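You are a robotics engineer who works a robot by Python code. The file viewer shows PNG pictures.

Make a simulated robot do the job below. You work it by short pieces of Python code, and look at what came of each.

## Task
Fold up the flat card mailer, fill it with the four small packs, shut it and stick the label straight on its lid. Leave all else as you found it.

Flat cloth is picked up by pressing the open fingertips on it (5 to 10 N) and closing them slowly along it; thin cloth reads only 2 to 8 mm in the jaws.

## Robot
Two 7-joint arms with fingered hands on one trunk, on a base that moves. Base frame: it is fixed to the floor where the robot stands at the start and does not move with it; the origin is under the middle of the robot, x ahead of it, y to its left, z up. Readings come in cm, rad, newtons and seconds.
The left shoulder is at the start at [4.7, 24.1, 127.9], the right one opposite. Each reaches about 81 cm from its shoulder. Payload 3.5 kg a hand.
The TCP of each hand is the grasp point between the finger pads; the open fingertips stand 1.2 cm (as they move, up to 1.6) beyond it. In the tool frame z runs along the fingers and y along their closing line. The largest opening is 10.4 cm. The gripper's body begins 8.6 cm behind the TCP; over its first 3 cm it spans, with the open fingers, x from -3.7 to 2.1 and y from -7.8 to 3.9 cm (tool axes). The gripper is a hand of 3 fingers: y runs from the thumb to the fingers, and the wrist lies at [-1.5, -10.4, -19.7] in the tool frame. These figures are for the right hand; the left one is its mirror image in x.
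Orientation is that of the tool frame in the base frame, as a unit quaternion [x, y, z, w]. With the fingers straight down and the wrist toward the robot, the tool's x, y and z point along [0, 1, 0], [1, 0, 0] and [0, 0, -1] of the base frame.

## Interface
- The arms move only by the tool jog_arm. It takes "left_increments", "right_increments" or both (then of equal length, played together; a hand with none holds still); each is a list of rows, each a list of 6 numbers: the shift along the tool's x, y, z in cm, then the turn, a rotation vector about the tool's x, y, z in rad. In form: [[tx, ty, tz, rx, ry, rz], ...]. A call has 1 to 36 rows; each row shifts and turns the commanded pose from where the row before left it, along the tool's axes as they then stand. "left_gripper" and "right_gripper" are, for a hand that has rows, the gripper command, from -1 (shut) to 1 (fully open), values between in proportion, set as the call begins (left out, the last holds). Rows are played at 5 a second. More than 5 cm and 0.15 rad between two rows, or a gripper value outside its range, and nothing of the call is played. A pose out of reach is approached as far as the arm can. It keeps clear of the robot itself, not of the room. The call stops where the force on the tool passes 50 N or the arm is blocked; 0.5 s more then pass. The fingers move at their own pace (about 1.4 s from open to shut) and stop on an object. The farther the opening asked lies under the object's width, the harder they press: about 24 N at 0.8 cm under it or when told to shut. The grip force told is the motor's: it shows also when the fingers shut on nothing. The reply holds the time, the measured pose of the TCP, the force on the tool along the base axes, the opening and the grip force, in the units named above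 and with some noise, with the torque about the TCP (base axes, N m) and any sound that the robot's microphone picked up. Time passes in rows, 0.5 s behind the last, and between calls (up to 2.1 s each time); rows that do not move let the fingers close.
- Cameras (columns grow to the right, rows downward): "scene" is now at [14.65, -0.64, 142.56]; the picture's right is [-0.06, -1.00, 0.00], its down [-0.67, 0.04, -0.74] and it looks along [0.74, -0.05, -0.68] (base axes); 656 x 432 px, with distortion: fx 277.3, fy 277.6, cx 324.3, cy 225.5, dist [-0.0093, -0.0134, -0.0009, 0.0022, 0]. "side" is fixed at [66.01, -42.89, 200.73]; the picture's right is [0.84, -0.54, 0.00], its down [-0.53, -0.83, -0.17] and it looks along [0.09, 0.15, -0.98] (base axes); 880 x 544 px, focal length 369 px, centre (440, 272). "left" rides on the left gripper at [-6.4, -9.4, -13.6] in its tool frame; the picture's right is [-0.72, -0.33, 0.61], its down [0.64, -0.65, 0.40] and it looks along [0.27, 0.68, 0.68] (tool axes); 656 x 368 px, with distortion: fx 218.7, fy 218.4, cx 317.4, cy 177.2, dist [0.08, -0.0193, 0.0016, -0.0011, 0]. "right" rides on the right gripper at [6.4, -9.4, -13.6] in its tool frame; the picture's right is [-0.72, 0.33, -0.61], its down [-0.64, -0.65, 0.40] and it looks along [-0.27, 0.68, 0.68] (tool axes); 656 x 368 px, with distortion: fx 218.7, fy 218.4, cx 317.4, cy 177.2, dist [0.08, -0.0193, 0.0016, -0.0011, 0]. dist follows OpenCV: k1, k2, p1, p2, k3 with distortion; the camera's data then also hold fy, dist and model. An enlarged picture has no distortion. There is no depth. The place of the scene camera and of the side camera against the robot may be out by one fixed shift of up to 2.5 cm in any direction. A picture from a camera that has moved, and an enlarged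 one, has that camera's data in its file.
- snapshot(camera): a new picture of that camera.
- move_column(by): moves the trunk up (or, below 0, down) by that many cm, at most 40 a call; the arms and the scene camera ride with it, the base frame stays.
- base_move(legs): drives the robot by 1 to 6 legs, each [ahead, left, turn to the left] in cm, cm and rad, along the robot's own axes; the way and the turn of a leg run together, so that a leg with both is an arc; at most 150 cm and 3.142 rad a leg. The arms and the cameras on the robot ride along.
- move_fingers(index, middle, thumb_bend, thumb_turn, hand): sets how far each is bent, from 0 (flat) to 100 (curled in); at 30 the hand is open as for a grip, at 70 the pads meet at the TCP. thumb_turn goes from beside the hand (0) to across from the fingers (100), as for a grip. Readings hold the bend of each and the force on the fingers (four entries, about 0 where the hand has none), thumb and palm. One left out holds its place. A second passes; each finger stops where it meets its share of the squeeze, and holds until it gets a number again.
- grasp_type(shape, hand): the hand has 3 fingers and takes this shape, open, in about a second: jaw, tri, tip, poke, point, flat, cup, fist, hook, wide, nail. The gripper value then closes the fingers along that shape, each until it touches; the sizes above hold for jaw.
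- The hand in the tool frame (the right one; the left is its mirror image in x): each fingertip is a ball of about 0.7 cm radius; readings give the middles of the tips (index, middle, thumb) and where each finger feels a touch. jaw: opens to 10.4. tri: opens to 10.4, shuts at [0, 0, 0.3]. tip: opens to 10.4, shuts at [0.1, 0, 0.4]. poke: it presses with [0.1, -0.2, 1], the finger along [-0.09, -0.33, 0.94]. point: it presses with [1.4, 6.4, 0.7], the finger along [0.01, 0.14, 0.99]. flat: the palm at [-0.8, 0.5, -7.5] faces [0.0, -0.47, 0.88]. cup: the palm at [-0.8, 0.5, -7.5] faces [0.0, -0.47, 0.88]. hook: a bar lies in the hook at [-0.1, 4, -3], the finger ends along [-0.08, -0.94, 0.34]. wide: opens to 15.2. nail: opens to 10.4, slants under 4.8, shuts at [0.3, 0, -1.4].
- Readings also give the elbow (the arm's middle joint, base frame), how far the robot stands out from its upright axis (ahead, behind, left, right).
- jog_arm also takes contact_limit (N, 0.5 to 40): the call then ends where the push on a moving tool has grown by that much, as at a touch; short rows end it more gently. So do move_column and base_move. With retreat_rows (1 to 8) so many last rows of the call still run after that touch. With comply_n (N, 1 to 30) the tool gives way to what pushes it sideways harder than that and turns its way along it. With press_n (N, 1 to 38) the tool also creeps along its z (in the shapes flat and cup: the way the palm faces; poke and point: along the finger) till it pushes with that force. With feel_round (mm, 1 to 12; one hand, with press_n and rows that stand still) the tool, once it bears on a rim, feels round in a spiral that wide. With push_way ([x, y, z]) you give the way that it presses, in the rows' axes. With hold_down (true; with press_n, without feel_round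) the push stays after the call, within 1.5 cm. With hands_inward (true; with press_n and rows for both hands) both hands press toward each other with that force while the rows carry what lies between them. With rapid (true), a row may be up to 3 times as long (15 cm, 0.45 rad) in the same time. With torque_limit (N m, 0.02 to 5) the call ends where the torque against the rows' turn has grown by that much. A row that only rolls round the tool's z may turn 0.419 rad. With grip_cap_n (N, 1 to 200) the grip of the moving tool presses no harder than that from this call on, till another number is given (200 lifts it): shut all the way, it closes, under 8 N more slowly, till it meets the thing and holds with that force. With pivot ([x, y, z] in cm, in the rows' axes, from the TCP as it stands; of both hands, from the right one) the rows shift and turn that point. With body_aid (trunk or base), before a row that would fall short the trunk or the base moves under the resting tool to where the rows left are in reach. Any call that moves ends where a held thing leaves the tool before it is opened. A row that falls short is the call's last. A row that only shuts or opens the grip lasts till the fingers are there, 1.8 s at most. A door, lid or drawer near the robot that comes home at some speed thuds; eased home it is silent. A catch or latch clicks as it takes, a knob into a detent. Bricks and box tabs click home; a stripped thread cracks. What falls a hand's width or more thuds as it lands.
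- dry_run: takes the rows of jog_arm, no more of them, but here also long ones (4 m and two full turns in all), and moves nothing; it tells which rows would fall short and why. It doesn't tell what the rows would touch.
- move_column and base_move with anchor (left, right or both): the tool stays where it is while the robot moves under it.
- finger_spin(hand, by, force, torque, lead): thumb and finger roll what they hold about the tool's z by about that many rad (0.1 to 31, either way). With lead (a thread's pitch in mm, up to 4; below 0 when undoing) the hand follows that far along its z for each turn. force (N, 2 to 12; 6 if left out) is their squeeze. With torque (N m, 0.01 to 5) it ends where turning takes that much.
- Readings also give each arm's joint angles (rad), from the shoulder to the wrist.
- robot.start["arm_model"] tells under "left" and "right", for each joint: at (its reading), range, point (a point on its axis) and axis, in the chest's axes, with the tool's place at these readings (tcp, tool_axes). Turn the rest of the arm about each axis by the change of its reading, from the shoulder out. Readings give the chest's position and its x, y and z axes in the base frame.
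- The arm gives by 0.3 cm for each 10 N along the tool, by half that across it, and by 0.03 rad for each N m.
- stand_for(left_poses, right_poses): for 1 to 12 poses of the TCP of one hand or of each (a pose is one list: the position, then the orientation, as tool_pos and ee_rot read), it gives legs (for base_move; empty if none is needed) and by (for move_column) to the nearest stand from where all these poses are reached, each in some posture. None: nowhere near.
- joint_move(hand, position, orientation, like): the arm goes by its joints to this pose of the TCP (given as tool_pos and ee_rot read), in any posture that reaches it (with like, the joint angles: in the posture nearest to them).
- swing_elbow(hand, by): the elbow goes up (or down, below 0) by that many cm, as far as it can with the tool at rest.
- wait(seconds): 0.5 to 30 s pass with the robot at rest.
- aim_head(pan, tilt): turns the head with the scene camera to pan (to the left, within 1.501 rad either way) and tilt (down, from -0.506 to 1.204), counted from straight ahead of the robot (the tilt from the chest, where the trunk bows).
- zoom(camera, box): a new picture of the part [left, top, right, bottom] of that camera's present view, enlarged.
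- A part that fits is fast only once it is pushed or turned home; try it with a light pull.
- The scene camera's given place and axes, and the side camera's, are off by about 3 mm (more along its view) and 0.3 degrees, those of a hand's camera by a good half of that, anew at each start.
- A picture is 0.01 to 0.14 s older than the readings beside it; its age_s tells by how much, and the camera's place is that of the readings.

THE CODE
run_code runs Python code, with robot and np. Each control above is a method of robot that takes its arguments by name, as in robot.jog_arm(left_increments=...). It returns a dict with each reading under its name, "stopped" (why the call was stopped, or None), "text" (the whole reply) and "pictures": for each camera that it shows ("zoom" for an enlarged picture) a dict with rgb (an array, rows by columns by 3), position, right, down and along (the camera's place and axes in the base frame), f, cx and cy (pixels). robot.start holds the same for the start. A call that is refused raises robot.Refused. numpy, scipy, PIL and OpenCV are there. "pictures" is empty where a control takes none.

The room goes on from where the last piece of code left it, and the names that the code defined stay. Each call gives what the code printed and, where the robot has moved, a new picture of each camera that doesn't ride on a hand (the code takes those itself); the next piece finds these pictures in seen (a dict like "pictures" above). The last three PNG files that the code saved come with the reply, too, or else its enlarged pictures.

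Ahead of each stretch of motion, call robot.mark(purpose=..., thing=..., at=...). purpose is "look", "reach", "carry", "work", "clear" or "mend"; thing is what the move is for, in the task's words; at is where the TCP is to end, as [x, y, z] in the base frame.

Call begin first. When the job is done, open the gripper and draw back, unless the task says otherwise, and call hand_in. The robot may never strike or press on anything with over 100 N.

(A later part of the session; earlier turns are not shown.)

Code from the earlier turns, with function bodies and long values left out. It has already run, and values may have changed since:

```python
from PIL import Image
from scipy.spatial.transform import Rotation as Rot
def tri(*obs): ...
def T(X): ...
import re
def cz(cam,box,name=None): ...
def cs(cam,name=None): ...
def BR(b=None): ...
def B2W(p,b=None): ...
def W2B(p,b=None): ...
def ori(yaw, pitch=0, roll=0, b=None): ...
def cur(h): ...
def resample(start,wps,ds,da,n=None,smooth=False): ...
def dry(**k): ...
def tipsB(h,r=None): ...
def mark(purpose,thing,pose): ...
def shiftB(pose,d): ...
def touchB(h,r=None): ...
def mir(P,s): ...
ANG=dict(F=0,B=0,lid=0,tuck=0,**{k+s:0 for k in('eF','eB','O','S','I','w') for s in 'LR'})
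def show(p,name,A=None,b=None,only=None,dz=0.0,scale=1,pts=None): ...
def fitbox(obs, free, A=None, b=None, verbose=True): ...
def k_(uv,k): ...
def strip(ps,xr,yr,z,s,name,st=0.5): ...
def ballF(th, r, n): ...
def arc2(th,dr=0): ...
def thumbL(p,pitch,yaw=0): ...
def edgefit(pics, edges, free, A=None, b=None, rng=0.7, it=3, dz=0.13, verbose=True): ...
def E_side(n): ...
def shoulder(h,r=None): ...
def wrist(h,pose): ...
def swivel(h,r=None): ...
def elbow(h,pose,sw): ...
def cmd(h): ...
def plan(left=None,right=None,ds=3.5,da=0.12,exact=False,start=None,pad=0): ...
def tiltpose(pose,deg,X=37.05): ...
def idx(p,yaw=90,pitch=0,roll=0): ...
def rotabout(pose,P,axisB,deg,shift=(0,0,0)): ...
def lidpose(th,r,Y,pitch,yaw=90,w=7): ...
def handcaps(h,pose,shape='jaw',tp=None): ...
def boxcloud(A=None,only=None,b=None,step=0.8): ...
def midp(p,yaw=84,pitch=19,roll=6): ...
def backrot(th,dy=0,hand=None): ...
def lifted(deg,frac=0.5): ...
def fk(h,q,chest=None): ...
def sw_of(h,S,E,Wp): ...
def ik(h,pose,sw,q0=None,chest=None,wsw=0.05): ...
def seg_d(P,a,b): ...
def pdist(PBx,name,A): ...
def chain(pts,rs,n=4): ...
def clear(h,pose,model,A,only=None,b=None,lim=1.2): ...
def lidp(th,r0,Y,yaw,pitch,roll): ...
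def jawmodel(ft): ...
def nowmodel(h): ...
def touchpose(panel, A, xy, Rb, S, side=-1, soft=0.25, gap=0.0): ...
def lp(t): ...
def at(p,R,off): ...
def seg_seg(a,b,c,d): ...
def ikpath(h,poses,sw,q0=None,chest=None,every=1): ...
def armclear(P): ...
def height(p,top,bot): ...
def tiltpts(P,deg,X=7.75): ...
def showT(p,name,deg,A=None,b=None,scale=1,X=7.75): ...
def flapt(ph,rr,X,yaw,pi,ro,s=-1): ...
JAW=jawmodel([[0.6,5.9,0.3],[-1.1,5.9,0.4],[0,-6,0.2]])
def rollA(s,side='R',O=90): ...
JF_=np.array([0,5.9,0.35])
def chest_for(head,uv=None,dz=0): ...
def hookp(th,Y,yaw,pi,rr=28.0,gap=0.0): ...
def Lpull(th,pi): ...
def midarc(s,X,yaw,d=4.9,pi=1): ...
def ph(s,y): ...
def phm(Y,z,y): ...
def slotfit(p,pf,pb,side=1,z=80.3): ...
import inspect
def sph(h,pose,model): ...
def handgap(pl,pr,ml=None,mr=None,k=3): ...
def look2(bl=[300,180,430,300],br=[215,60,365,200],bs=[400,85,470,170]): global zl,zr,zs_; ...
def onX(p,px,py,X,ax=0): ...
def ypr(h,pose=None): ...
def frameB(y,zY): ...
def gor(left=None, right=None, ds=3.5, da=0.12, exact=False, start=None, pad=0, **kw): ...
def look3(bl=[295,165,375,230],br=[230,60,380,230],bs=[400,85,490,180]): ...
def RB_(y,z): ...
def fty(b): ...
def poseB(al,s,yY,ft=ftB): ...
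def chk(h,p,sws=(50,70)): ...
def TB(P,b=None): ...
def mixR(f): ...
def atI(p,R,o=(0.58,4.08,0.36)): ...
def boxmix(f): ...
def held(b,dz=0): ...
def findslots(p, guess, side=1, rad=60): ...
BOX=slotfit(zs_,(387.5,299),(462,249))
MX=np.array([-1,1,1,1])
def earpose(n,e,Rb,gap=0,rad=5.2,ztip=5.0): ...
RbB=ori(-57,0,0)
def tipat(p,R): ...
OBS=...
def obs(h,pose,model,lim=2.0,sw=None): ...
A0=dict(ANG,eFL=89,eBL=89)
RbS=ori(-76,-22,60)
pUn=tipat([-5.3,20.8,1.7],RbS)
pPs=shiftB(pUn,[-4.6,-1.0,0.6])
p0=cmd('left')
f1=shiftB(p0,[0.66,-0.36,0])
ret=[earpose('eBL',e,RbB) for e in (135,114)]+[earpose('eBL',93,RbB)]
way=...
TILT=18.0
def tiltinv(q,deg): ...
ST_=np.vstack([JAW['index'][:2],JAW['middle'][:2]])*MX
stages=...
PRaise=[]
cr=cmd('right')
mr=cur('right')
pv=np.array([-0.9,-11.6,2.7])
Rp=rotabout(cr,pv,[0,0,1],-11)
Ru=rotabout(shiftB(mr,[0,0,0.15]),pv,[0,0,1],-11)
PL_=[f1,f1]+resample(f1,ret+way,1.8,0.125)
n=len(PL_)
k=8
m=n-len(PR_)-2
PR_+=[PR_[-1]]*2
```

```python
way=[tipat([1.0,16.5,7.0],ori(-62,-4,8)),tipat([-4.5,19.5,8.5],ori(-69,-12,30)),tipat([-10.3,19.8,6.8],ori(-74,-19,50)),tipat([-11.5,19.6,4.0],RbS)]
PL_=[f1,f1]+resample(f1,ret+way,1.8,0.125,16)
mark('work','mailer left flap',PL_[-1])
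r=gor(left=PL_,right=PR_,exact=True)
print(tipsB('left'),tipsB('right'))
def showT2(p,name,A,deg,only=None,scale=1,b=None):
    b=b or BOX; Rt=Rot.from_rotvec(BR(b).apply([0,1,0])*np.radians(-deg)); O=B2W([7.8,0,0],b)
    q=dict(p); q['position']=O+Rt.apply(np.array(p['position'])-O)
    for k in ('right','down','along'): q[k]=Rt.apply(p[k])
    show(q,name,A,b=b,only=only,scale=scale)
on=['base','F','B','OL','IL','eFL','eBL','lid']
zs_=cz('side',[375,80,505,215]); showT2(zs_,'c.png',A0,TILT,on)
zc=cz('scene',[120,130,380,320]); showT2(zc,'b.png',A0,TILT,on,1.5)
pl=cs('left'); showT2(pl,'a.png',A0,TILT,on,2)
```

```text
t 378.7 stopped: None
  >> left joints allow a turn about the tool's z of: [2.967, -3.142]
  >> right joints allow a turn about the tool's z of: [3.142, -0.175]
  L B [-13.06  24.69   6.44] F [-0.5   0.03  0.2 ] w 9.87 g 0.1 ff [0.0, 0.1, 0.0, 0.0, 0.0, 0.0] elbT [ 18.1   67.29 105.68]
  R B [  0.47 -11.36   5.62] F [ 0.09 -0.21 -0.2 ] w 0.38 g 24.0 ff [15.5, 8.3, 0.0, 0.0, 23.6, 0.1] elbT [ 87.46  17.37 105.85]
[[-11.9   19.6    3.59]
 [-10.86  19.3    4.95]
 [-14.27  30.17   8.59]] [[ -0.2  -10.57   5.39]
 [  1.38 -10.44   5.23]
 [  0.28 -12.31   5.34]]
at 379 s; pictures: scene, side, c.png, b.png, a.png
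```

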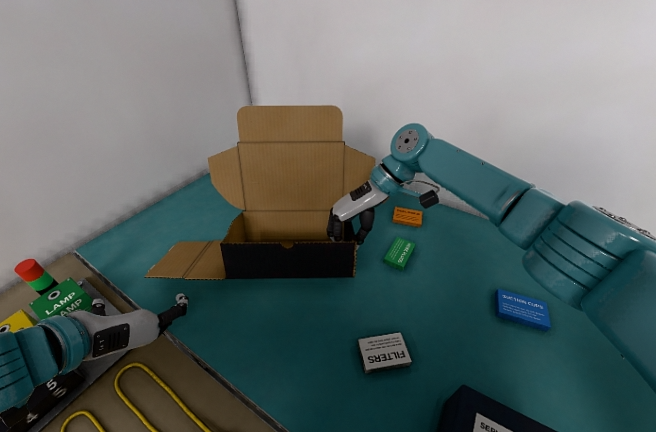

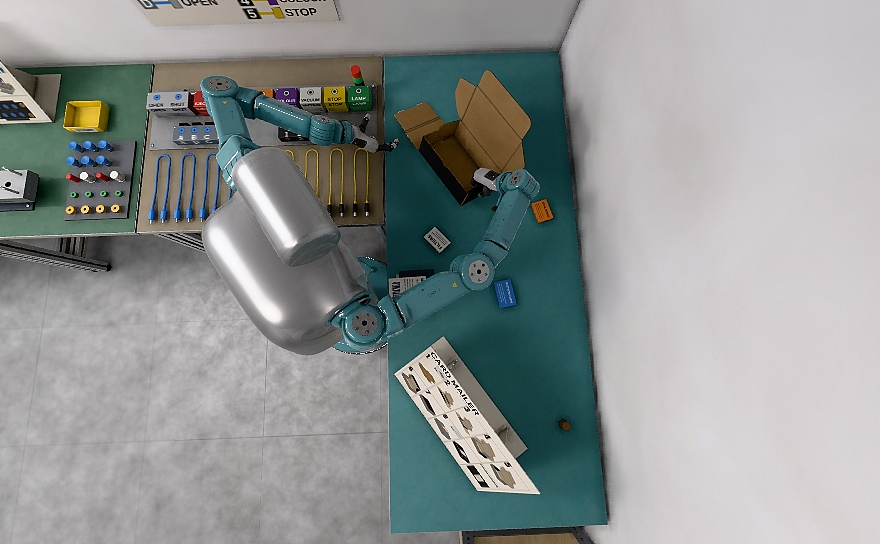

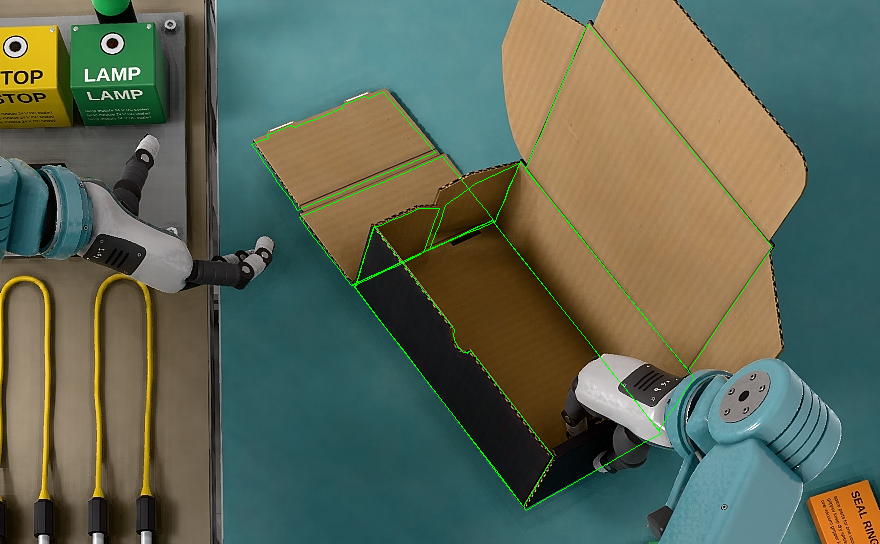

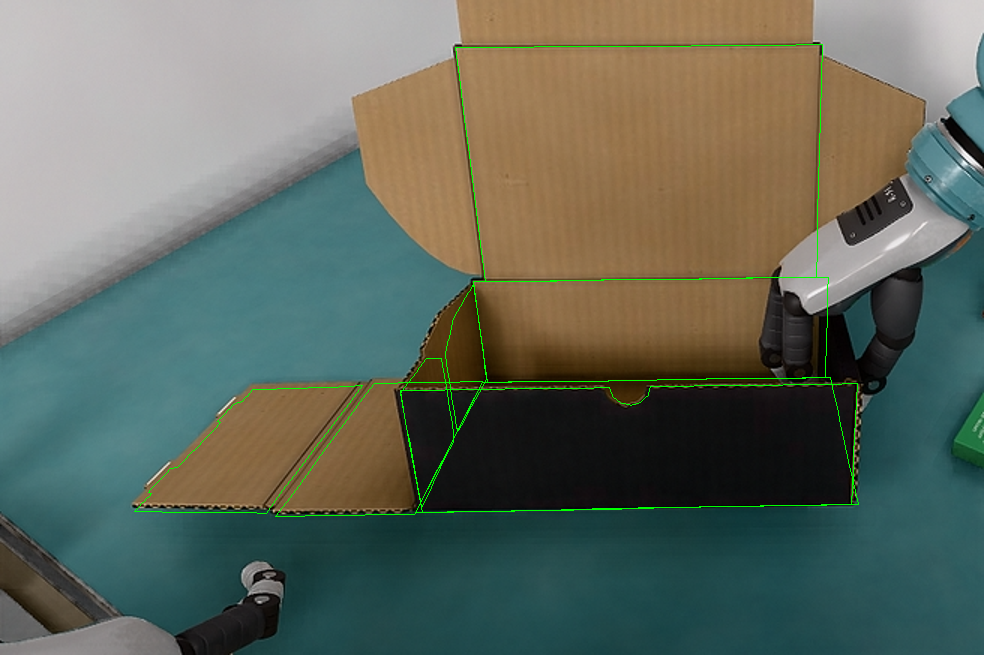

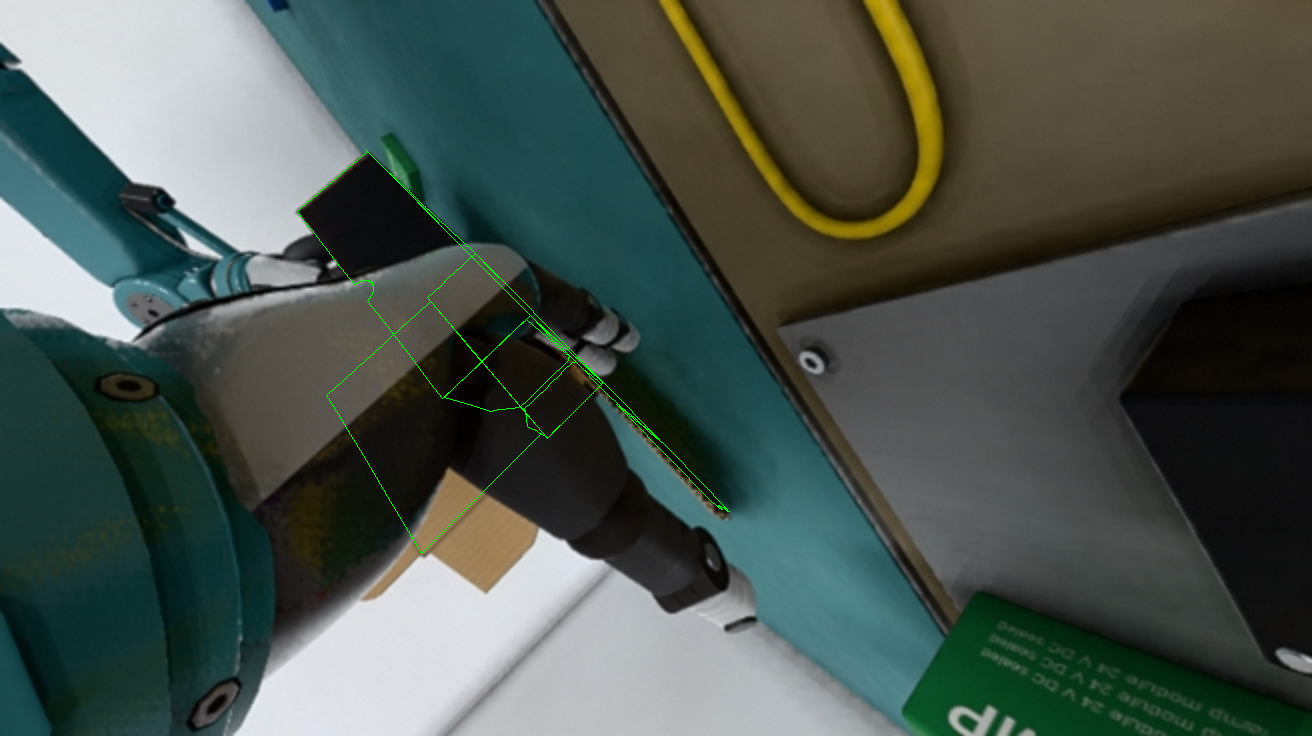

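```python
A1=dict(A0,eBL=82)
z1=cz('side',[415,110,465,160]); showT2(z1,'c.png',A1,TILT,['eFL','eBL','OL'])
z2=cz('scene',[205,195,275,285]); showT2(z2,'b.png',A1,TILT,['eFL','eBL','OL'],1.5)
```

```text
at 379 s; pictures: c.png, b.png
```

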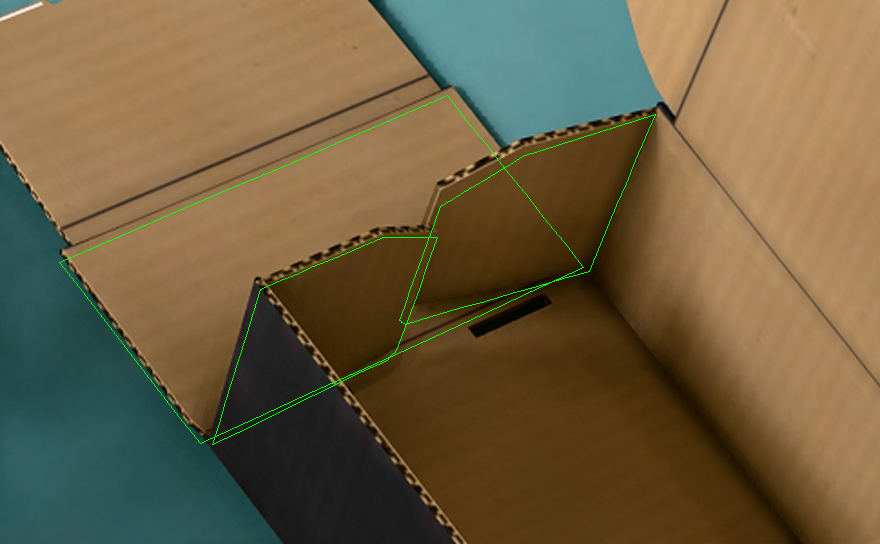

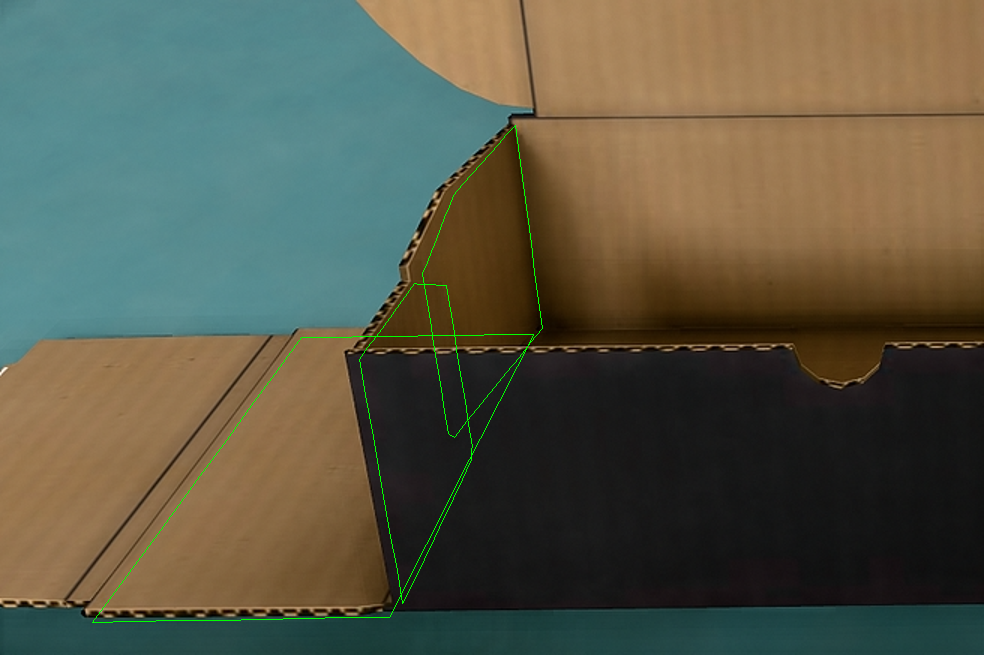

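```python
way=[tipat([-10.0,19.6,7.0],ori(-73,-17,48)),tipat([-4.0,18.8,7.8],ori(-66,-8,24)),tipat([1.5,16.0,6.0],ori(-59,-1,4))]
esb=[80,95,110,125,138,150,159,166]
PBk=[earpose('eBL',e,RbB) for e in esb]
print(clear('left',PBk[-1],JAW,dict(A0,eBL=166),lim=0.8))
p0=cmd('left'); PL_=resample(p0,way,2.2,0.14)+resample(way[-1],PBk,1.3,0.1); n=len(PL_); print(n,len(resample(p0,way,2.2,0.14)))
m=6; PR_=[rotabout(Ru,[7.8,0,0],[0,1,0],TILT*(0.5+0.5*np.cos(np.pi*(i+1)/m))) for i in range(m)]+[shiftB(Ru,[0,0,-0.7])]; PR_+=[(Rp[0],Ru[1])]*(n-len(PR_))
print(W2B(Rp[0]),W2B(Ru[0]))
mark('mend','mailer back left ear',PL_[-1])
r=gor(left=PL_,right=PR_,exact=True)
print(tipsB('left'),touchB('left'),tipsB('right'))
A=dict(A0,eBL=166)
zs_=cz('side',[400,100,470,170]); show(zs_,'c.png',A,only=['base','eFL','eBL'])
zc=cz('scene',[200,200,290,305]); show(zc,'b.png',A,only=['base','eFL','eBL'],scale=1.5)
```

```text
middle2/eBL:0.04o
18 9
[ -0.92 -11.6    1.77] [ -0.85 -11.47   3.08]
t 383.3 stopped: None
  >> left joints allow a turn about the tool's z of: [0.873, -2.793]
  >> right joints allow a turn about the tool's z of: [3.316, -1.222]
  L B [ 0.86 11.77  5.45] F [-0.89  0.25  0.  ] w 9.86 g 0.1 ff [0.0, 0.6, 0.0, 0.1, 0.0, 0.1] elbT [43.18 66.13 99.64]
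  R B [ -0.73 -11.48   2.95] F [-1.41 -0.13 16.6 ] w 0.43 g 24.6 ff [16.9, 9.4, 0.0, 0.1, 26.9, 0.0] elbT [ 89.66   9.7  102.77]
[[ 3.54  6.46  5.13]
 [ 5.05  7.38  5.11]
 [-2.43 16.8   5.32]] [None, array([6.05, 6.58, 6.68]), None] [[ -1.29 -10.69   2.53]
 [  0.25 -10.56   2.89]
 [ -0.81 -12.44   2.61]]
at 383 s; pictures: scene, side, c.png, b.png
```

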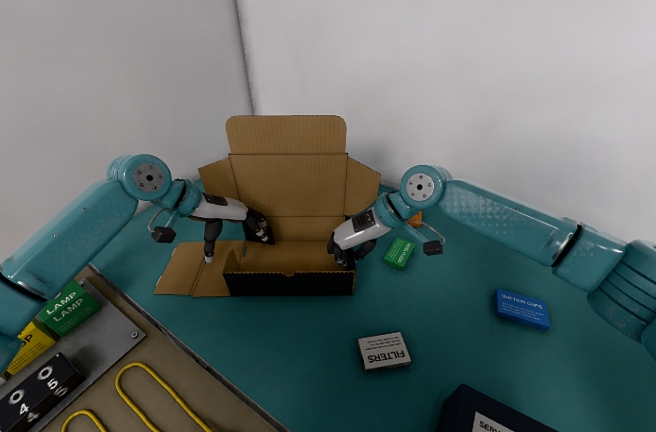

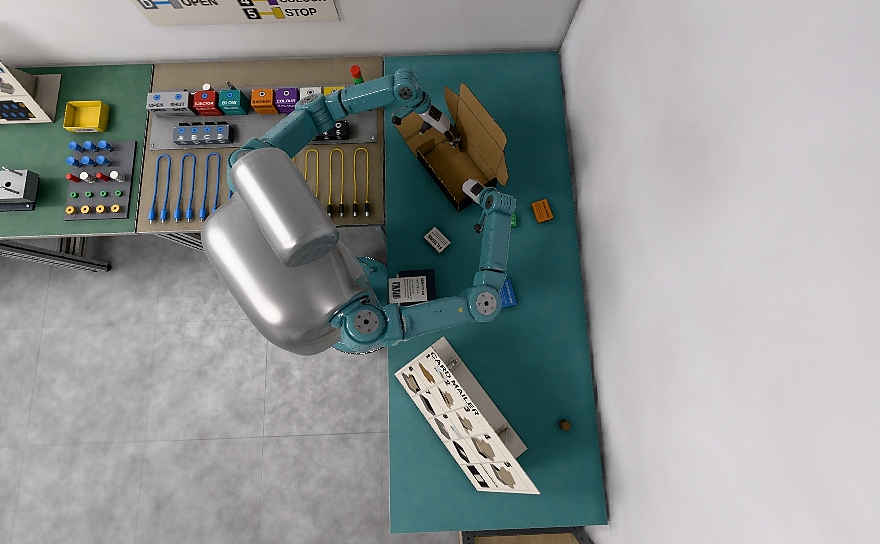

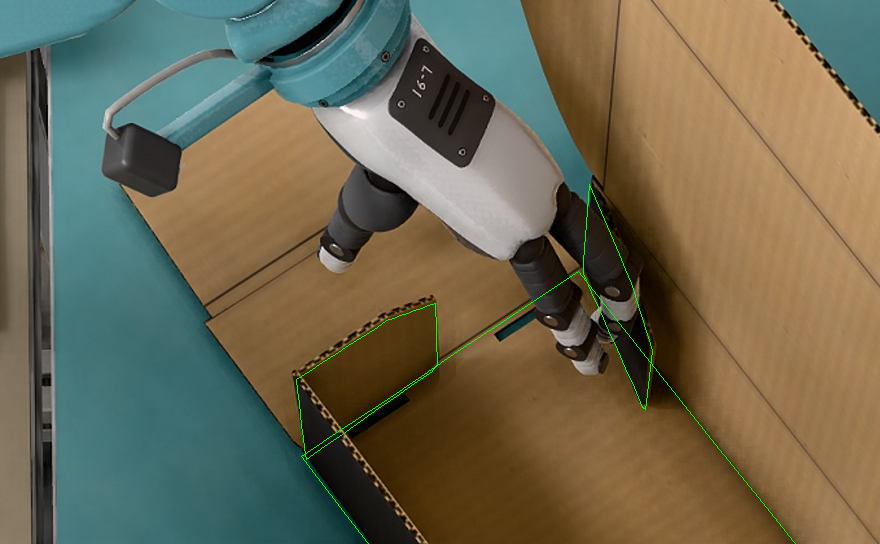

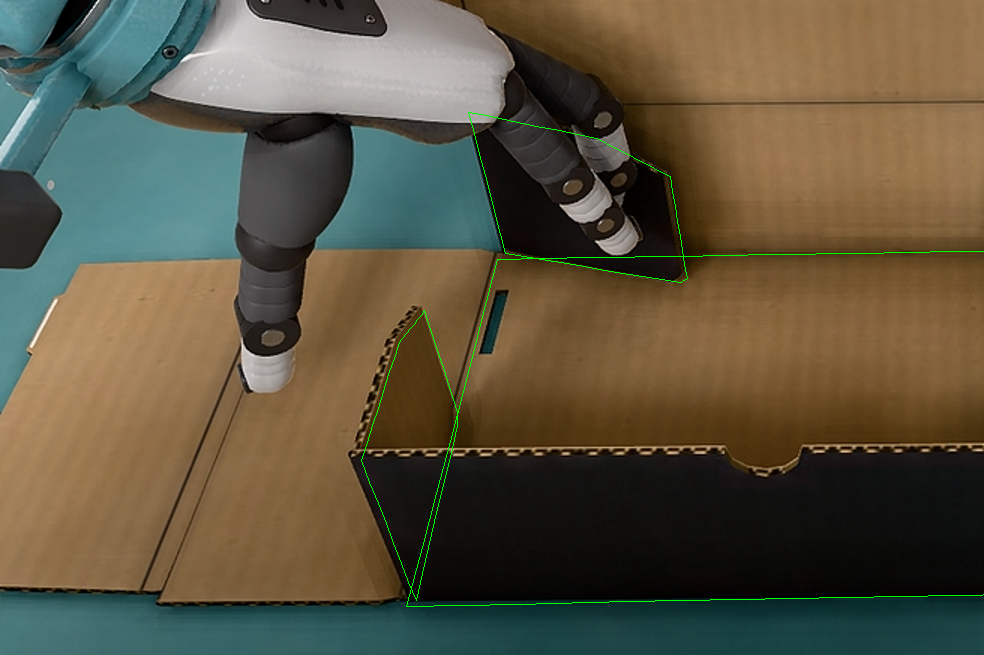

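```python
BOX=slotfit(zs_,(383.5,417),(523,323))
p0=cmd('left'); f1=shiftB(p0,[0.3,-0.07,0])
ret=[earpose('eBL',e,RbB) for e in (150,135,120,108,98,90,83)]
PL_=[f1]*3+resample(f1,ret[:3],1.3,0.1)+resample(ret[2],ret[3:],0.7,0.1); print(len(PL_))
mark('mend','mailer back left ear',PL_[-1])
r=gor(left=PL_,exact=True)
print(tipsB('left'),touchB('left'))
A=dict(A0,eBL=90,eFL=90)
zs_=cz('side',[400,100,470,170]); show(zs_,'c.png',A,only=['base','eFL','eBL'])
zc=cz('scene',[200,200,290,305]); show(zc,'b.png',A,only=['base','eFL','eBL'],scale=1.5)
pl=cs('left'); show(pl,'a.png',A,only=['base','eFL','eBL'],scale=2)
```

```text
len 7.72 u,v,a [85.18 56.7 ] 35.97
13
t 386.4 stopped: None
  >> left joints allow a turn about the tool's z of: [0.873, -2.094]
  L B [-0.09 18.62  5.27] F [-0.88  0.45 -0.3 ] w 9.86 g 0.0 ff [0.1, 0.0, 0.0, 0.0, 0.1, 0.1] elbT [ 39.02  67.78 100.28]
  R B [ -1.   -11.5    2.94] F [-1.91 -0.2  16.9 ] w 0.43 g 24.1 ff [16.9, 9.4, 0.0, 0.1, 27.0, 0.1] elbT [ 89.5    9.78 102.91]
[[ 2.57 13.3   4.96]
 [ 4.08 14.26  4.86]
 [-3.36 23.66  5.15]] []
at 386 s; pictures: scene, side, c.png, b.png, a.png
```

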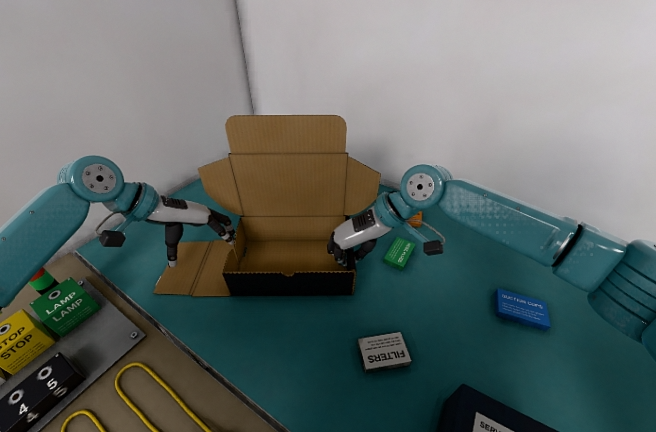

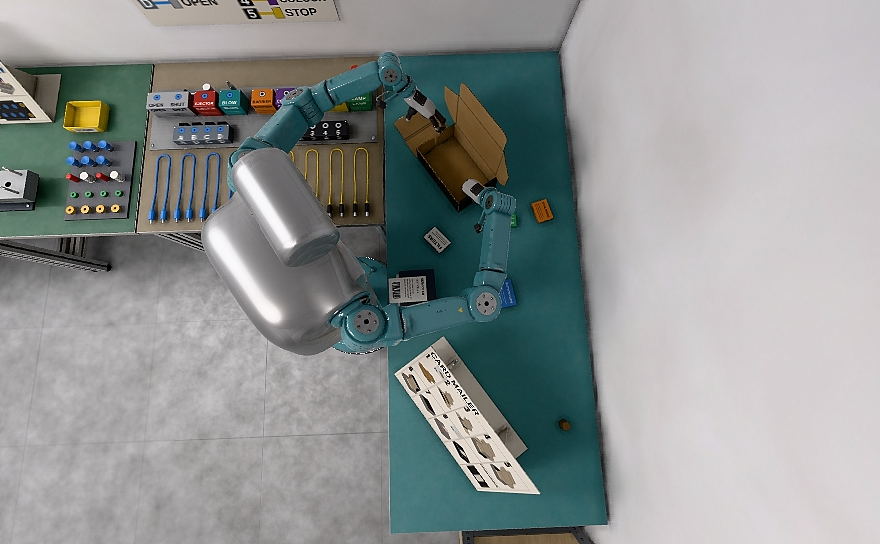

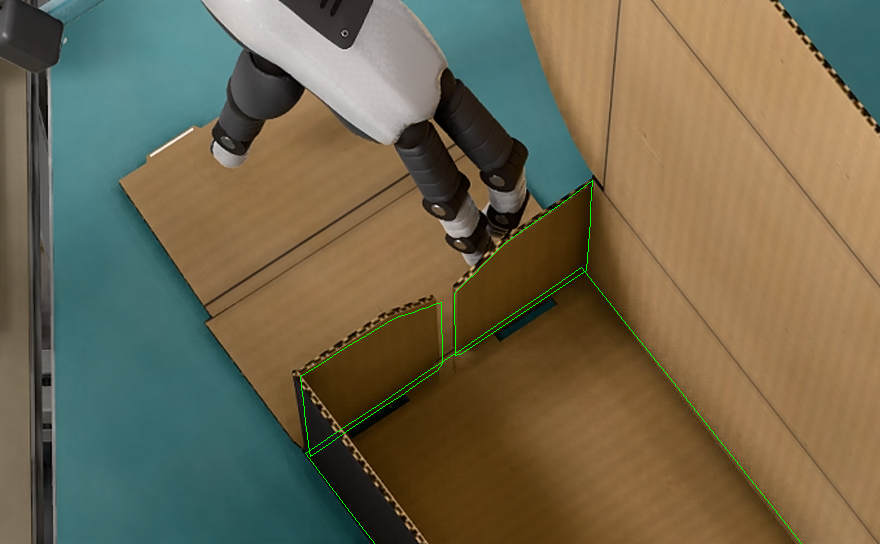

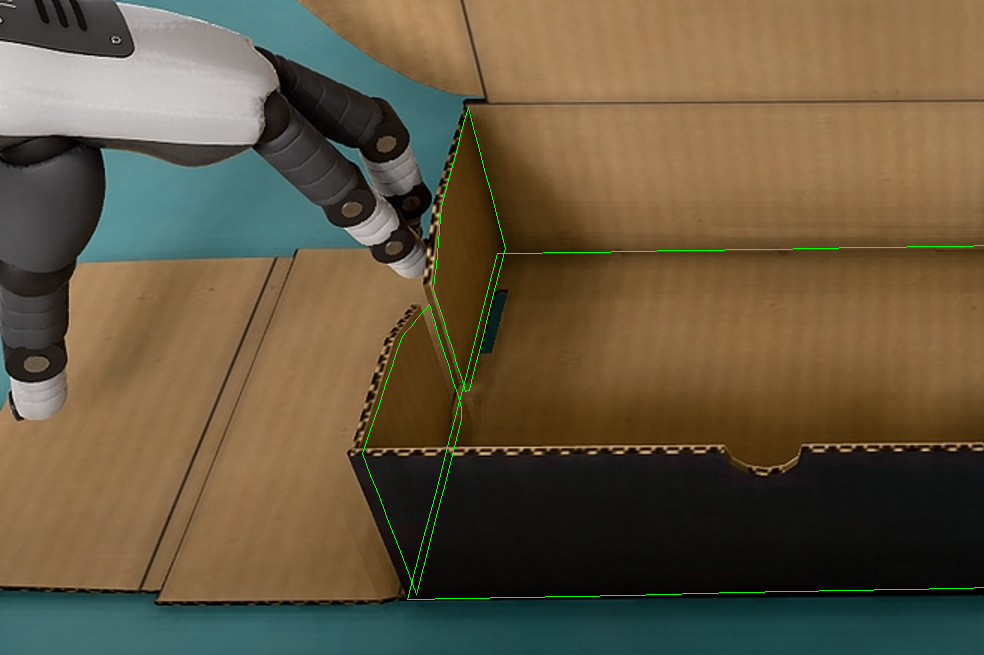

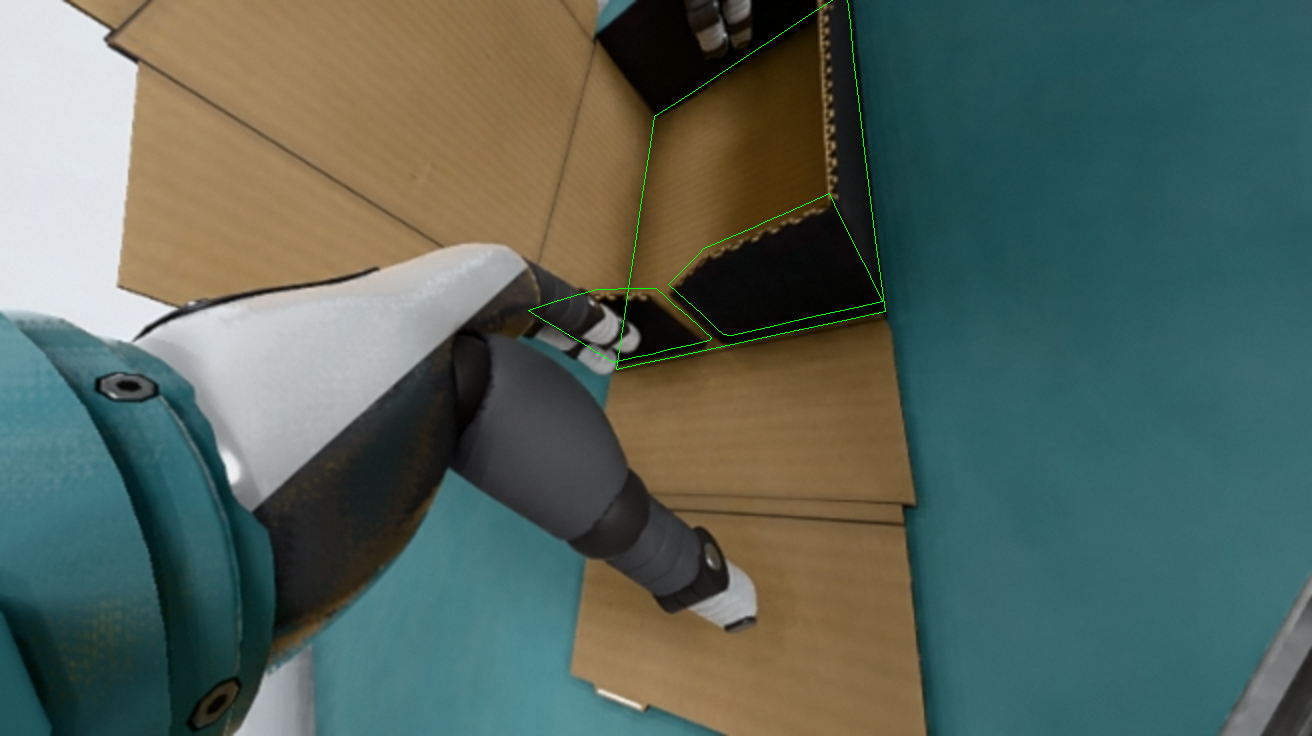

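```python
c_=B2W([-0.05,0.12,0]); BOX=dict(u=T(c_)[0],v=T(c_)[1],a=BOX['a'])
RbS=ori(-76,-22,60); pUn=tipat([-5.3,20.8,1.7],RbS)
way=[tipat([1.0,17.0,7.0],ori(-62,-4,8)),tipat([-4.5,19.5,8.2],ori(-69,-12,30)),tipat([-9.6,19.8,6.6],ori(-74,-19,50)),tipat([-10.2,19.7,3.6],RbS),tipat([-8.6,20.1,2.1],RbS),pUn]
p0=cmd('left'); PL_=resample(p0,way,1.9,0.135); n=len(PL_); print(n)
cr=cmd('right'); Ru=shiftB(cur('right'),[0,0,0.15]); RPRESS=shiftB(cr,[0,0,-0.3])
m=8; PR_=[cr,Ru]+[rotabout(Ru,[7.8,0,0],[0,1,0],TILT*(0.5-0.5*np.cos(np.pi*(i+1)/m))) for i in range(m)]; PR_+=[PR_[-1]]*(n-len(PR_))
bad=[re.sub(r'\w+/table:\S+','',clear('left',tiltinv(PL_[i],np.degrees((Ru[1].inv()*PR_[i][1]).magnitude())),JAW,A0,only=['OL','SL','IL','eFL','F','eBL','wL'],lim=0.5)).strip() for i in range(n)]; print(bad)
assert not any(bad[:-2])
mark('reach','mailer left flap',pUn)
r=gor(left=PL_,right=PR_,exact=True); print(tipsB('left'))
zc=cz('scene',[120,130,380,320]); showT2(zc,'a.png',A0,TILT,on,1.5)
```

```text
14
['', '', '', '', '', '', '', '', '', '', '', '', '', 'middle3/OL:0.02o middle2/SL:0.27o middle1/IL:0.50o']
t 390.2 stopped: None
  >> left joints allow a turn about the tool's z of: [3.142, -1.571]
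  >> right joints allow a turn about the tool's z of: [3.142, -0.175]
  L B [-6.78 25.89  4.1 ] F [-0.83  1.25  0.4 ] w 9.86 g 0.0 ff [0.0, 0.0, 0.0, 0.0, 0.0, 0.0] elbT [ 22.08  67.33 101.79]
  R B [  0.55 -11.56   5.62] F [ 0.68 -0.44 -0.3 ] w 0.41 g 24.2 ff [15.5, 8.2, 0.0, 0.0, 23.7, 0.0] elbT [ 87.47  17.57 105.95]
[[-5.57 20.82  1.23]
 [-4.49 20.5   2.62]
 [-8.03 31.35  6.28]]
at 390 s; pictures: scene, side, a.png
```

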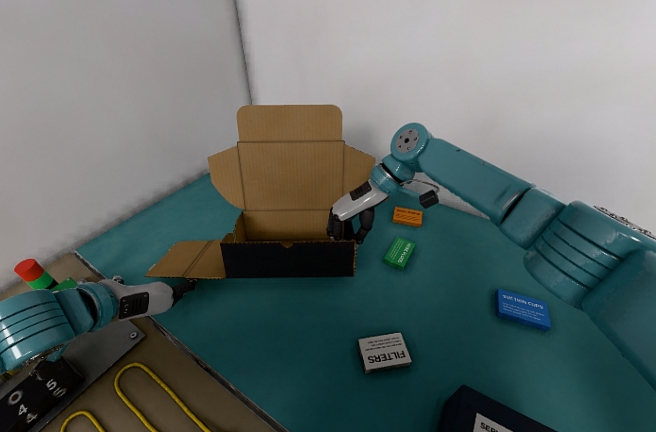

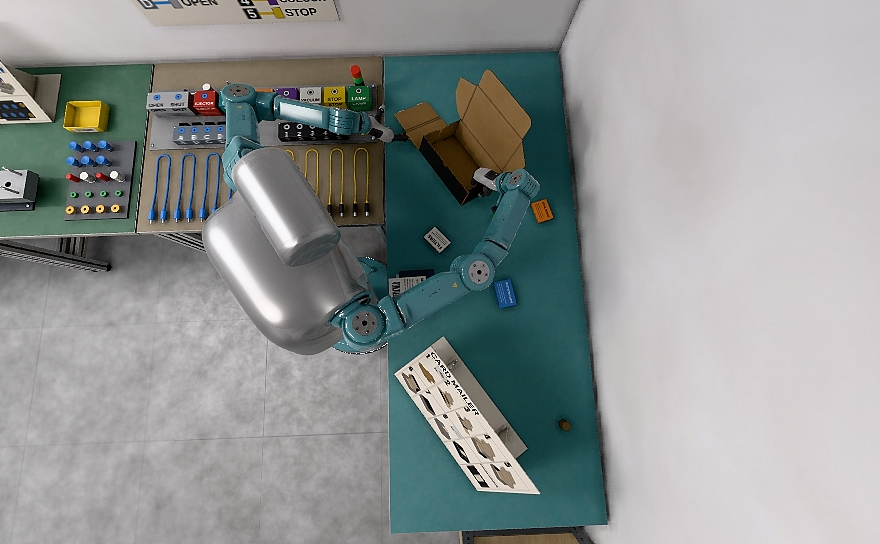

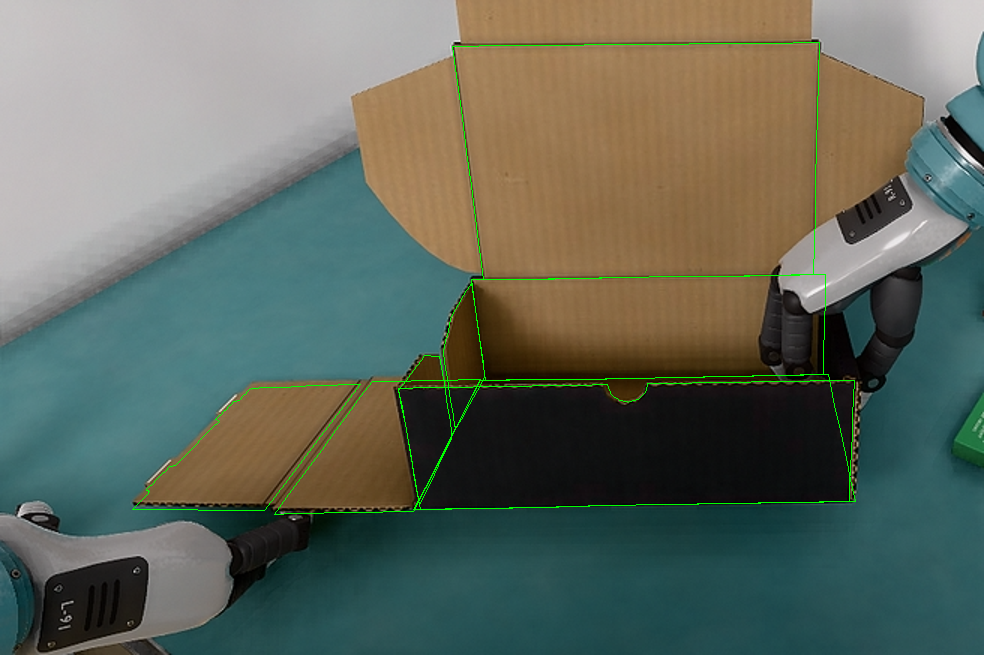

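```python
m=6; PR_=[rotabout(Ru,[7.8,0,0],[0,1,0],TILT*(0.5+0.5*np.cos(np.pi*(i+1)/m))) for i in range(m)]+[(0.5*(Ru[0]+RPRESS[0]),Ru[1]),(RPRESS[0],Ru[1])]
p0=cmd('left'); PL_=[shiftB(p0,[-0.55*min(1,(i+1)/4),-0.5*min(1,(i+1)/6),0]) for i in range(8)]
mark('work','mailer left flap',PL_[-1])
r=gor(left=PL_,right=PR_,exact=True); print(tipsB('left'),touchB('left'))
A=dict(A0,OL=33)
zc=cz('scene',[120,130,380,320]); show(zc,'a.png',A,only=on,scale=1.5)
zs_=cz('side',[375,80,505,215]); show(zs_,'c.png',A,only=on)
```

```text
t 392.8 stopped: None
  >> left joints allow a turn about the tool's z of: [3.142, -1.571]
  >> right joints allow a turn about the tool's z of: [3.316, -1.222]
  L B [-7.38 25.43  4.13] F [-0.92 -0.25 -0.9 ] w 9.86 g 0.1 ff [0.0, 1.5, 0.1, 0.0, 0.0, 0.0] elbT [ 22.1   67.36 101.87]
  R B [ -1.02 -11.48   2.94] F [-0.48 -3.18 24.1 ] w 0.43 g 24.1 ff [19.6, 8.4, 0.0, 0.1, 28.3, 0.0] elbT [ 89.75   9.68 102.77]
[[-6.18 20.36  1.25]
 [-4.99 19.93  2.49]
 [-8.63 30.89  6.32]] [None, array([-6.93, 18.37,  4.28]), None]
at 393 s; pictures: scene, side, a.png, c.png
```

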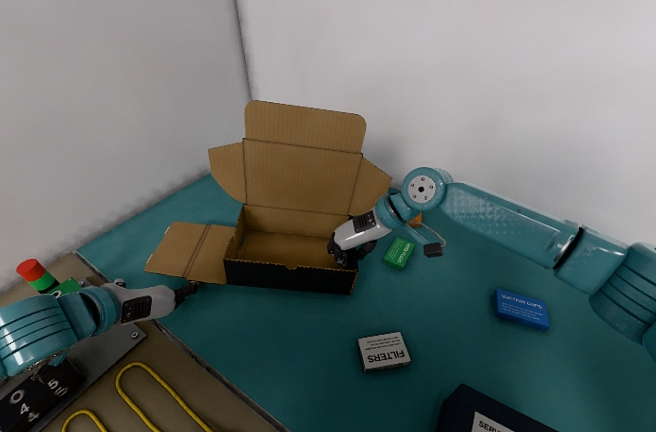

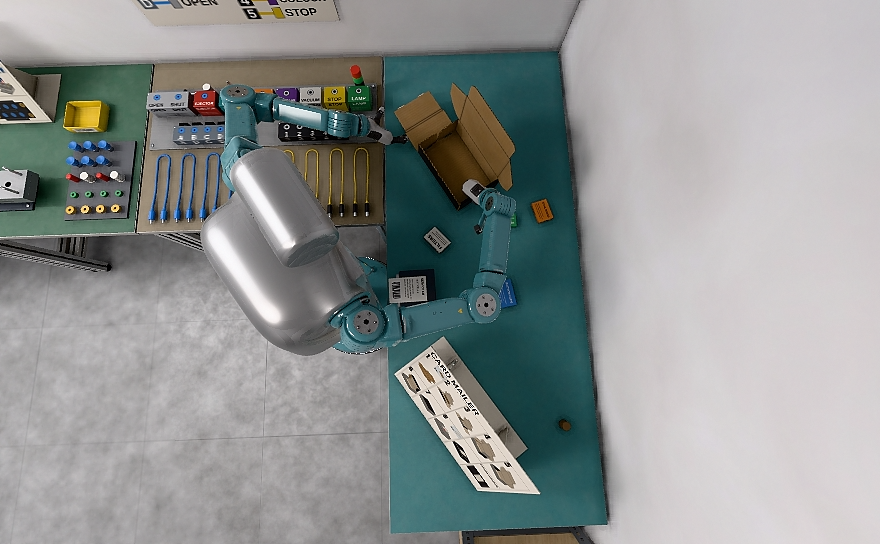

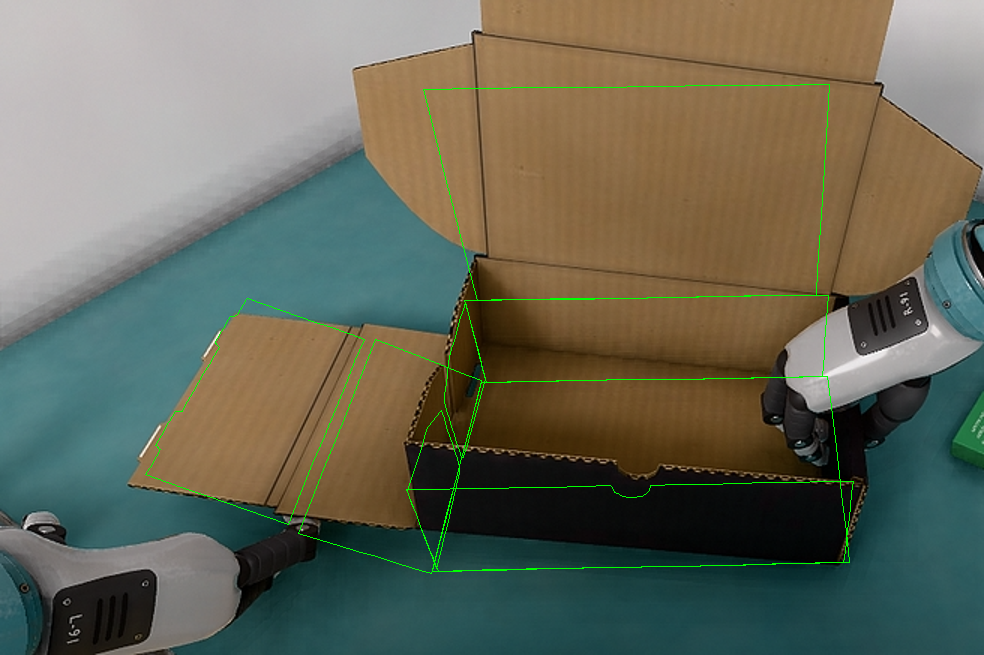

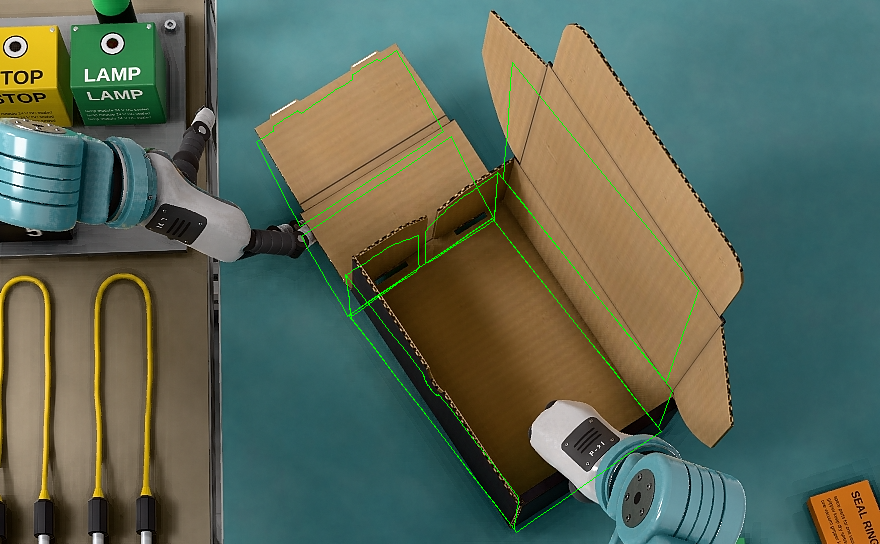

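```python
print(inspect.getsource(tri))
pts={'flap front tip':((130,486),(256,129)),'flap back tip':((232,315),(396,45)),'F top left':((406,442),(353,259)),'B top left':((475,257),(510,161)),'spine front':((277,515),(302,222)),'spine back':((363,325),(456,121)),'F top right':((866,481),(520,498))}
for k,(a,b) in pts.items():
    x=tri([(zc,a[0]/1.5,a[1]/1.5),(zs_,*b)]) if True else None
    print(k,W2B(x[0] if isinstance(x,tuple) else x),x[1] if isinstance(x,tuple) else '')
z1=cz('side',[415,115,465,160]); Image.fromarray(np.asarray(z1['rgb']).astype(np.uint8)).point(lambda v:255*(v/255)**0.7).save('c.png')
z2=cz('scene',[205,215,275,295]); Image.fromarray(np.asarray(z2['rgb']).astype(np.uint8)).point(lambda v:255*(v/255)**0.7).resize((984,656),Image.BICUBIC).save('b.png')
pl=cs('left'); Image.fromarray(np.asarray(pl['rgb']).astype(np.uint8)).point(lambda v:255*(v/255)**0.6).resize((1312,736),Image.BICUBIC).save('a.png')
```

```text
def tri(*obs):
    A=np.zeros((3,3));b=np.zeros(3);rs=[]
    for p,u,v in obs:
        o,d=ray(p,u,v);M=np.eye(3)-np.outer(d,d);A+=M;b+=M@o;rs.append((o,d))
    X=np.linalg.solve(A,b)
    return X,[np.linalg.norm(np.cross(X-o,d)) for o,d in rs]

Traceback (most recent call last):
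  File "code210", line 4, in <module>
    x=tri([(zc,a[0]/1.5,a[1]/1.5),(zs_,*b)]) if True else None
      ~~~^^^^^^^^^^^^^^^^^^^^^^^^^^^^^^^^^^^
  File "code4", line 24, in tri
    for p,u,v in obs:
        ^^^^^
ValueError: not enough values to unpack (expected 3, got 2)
at 393 s; pictures: none, as the robot has not moved
```

```python
for k,(a,b) in pts.items():
    x=tri((zc,a[0]/1.5,a[1]/1.5),(zs_,*b)); print(k,W2B(x[0]),np.round(x[1],2))
z1=cz('side',[415,115,465,160]); Image.fromarray(np.asarray(z1['rgb']).astype(np.uint8)).point(lambda v:255*(v/255)**0.7).save('c.png')
z2=cz('scene',[205,215,275,295]); Image.fromarray(np.asarray(z2['rgb']).astype(np.uint8)).point(lambda v:255*(v/255)**0.7).resize((984,656),Image.BICUBIC).save('b.png')
pl=cs('left'); Image.fromarray(np.asarray(pl['rgb']).astype(np.uint8)).point(lambda v:255*(v/255)**0.6).resize((1312,736),Image.BICUBIC).save('a.png')
```

```text
flap front tip [-5.67 27.72  5.93] [0.01 0.01]
flap back tip [ 8.33 27.24  6.08] [0.15 0.15]
F top left [-7.32 10.96 10.99] [0.07 0.07]
B top left [ 7.65 10.36 11.13] [0.04 0.04]
spine front [-7.19 19.26  5.02] [0.22 0.22]
spine back [ 8.91 19.34  4.5 ] [0.11 0.11]
F top right [ -7.91 -12.18   8.21] [0.24 0.24]
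at 393 s; pictures: c.png, b.png, a.png
```

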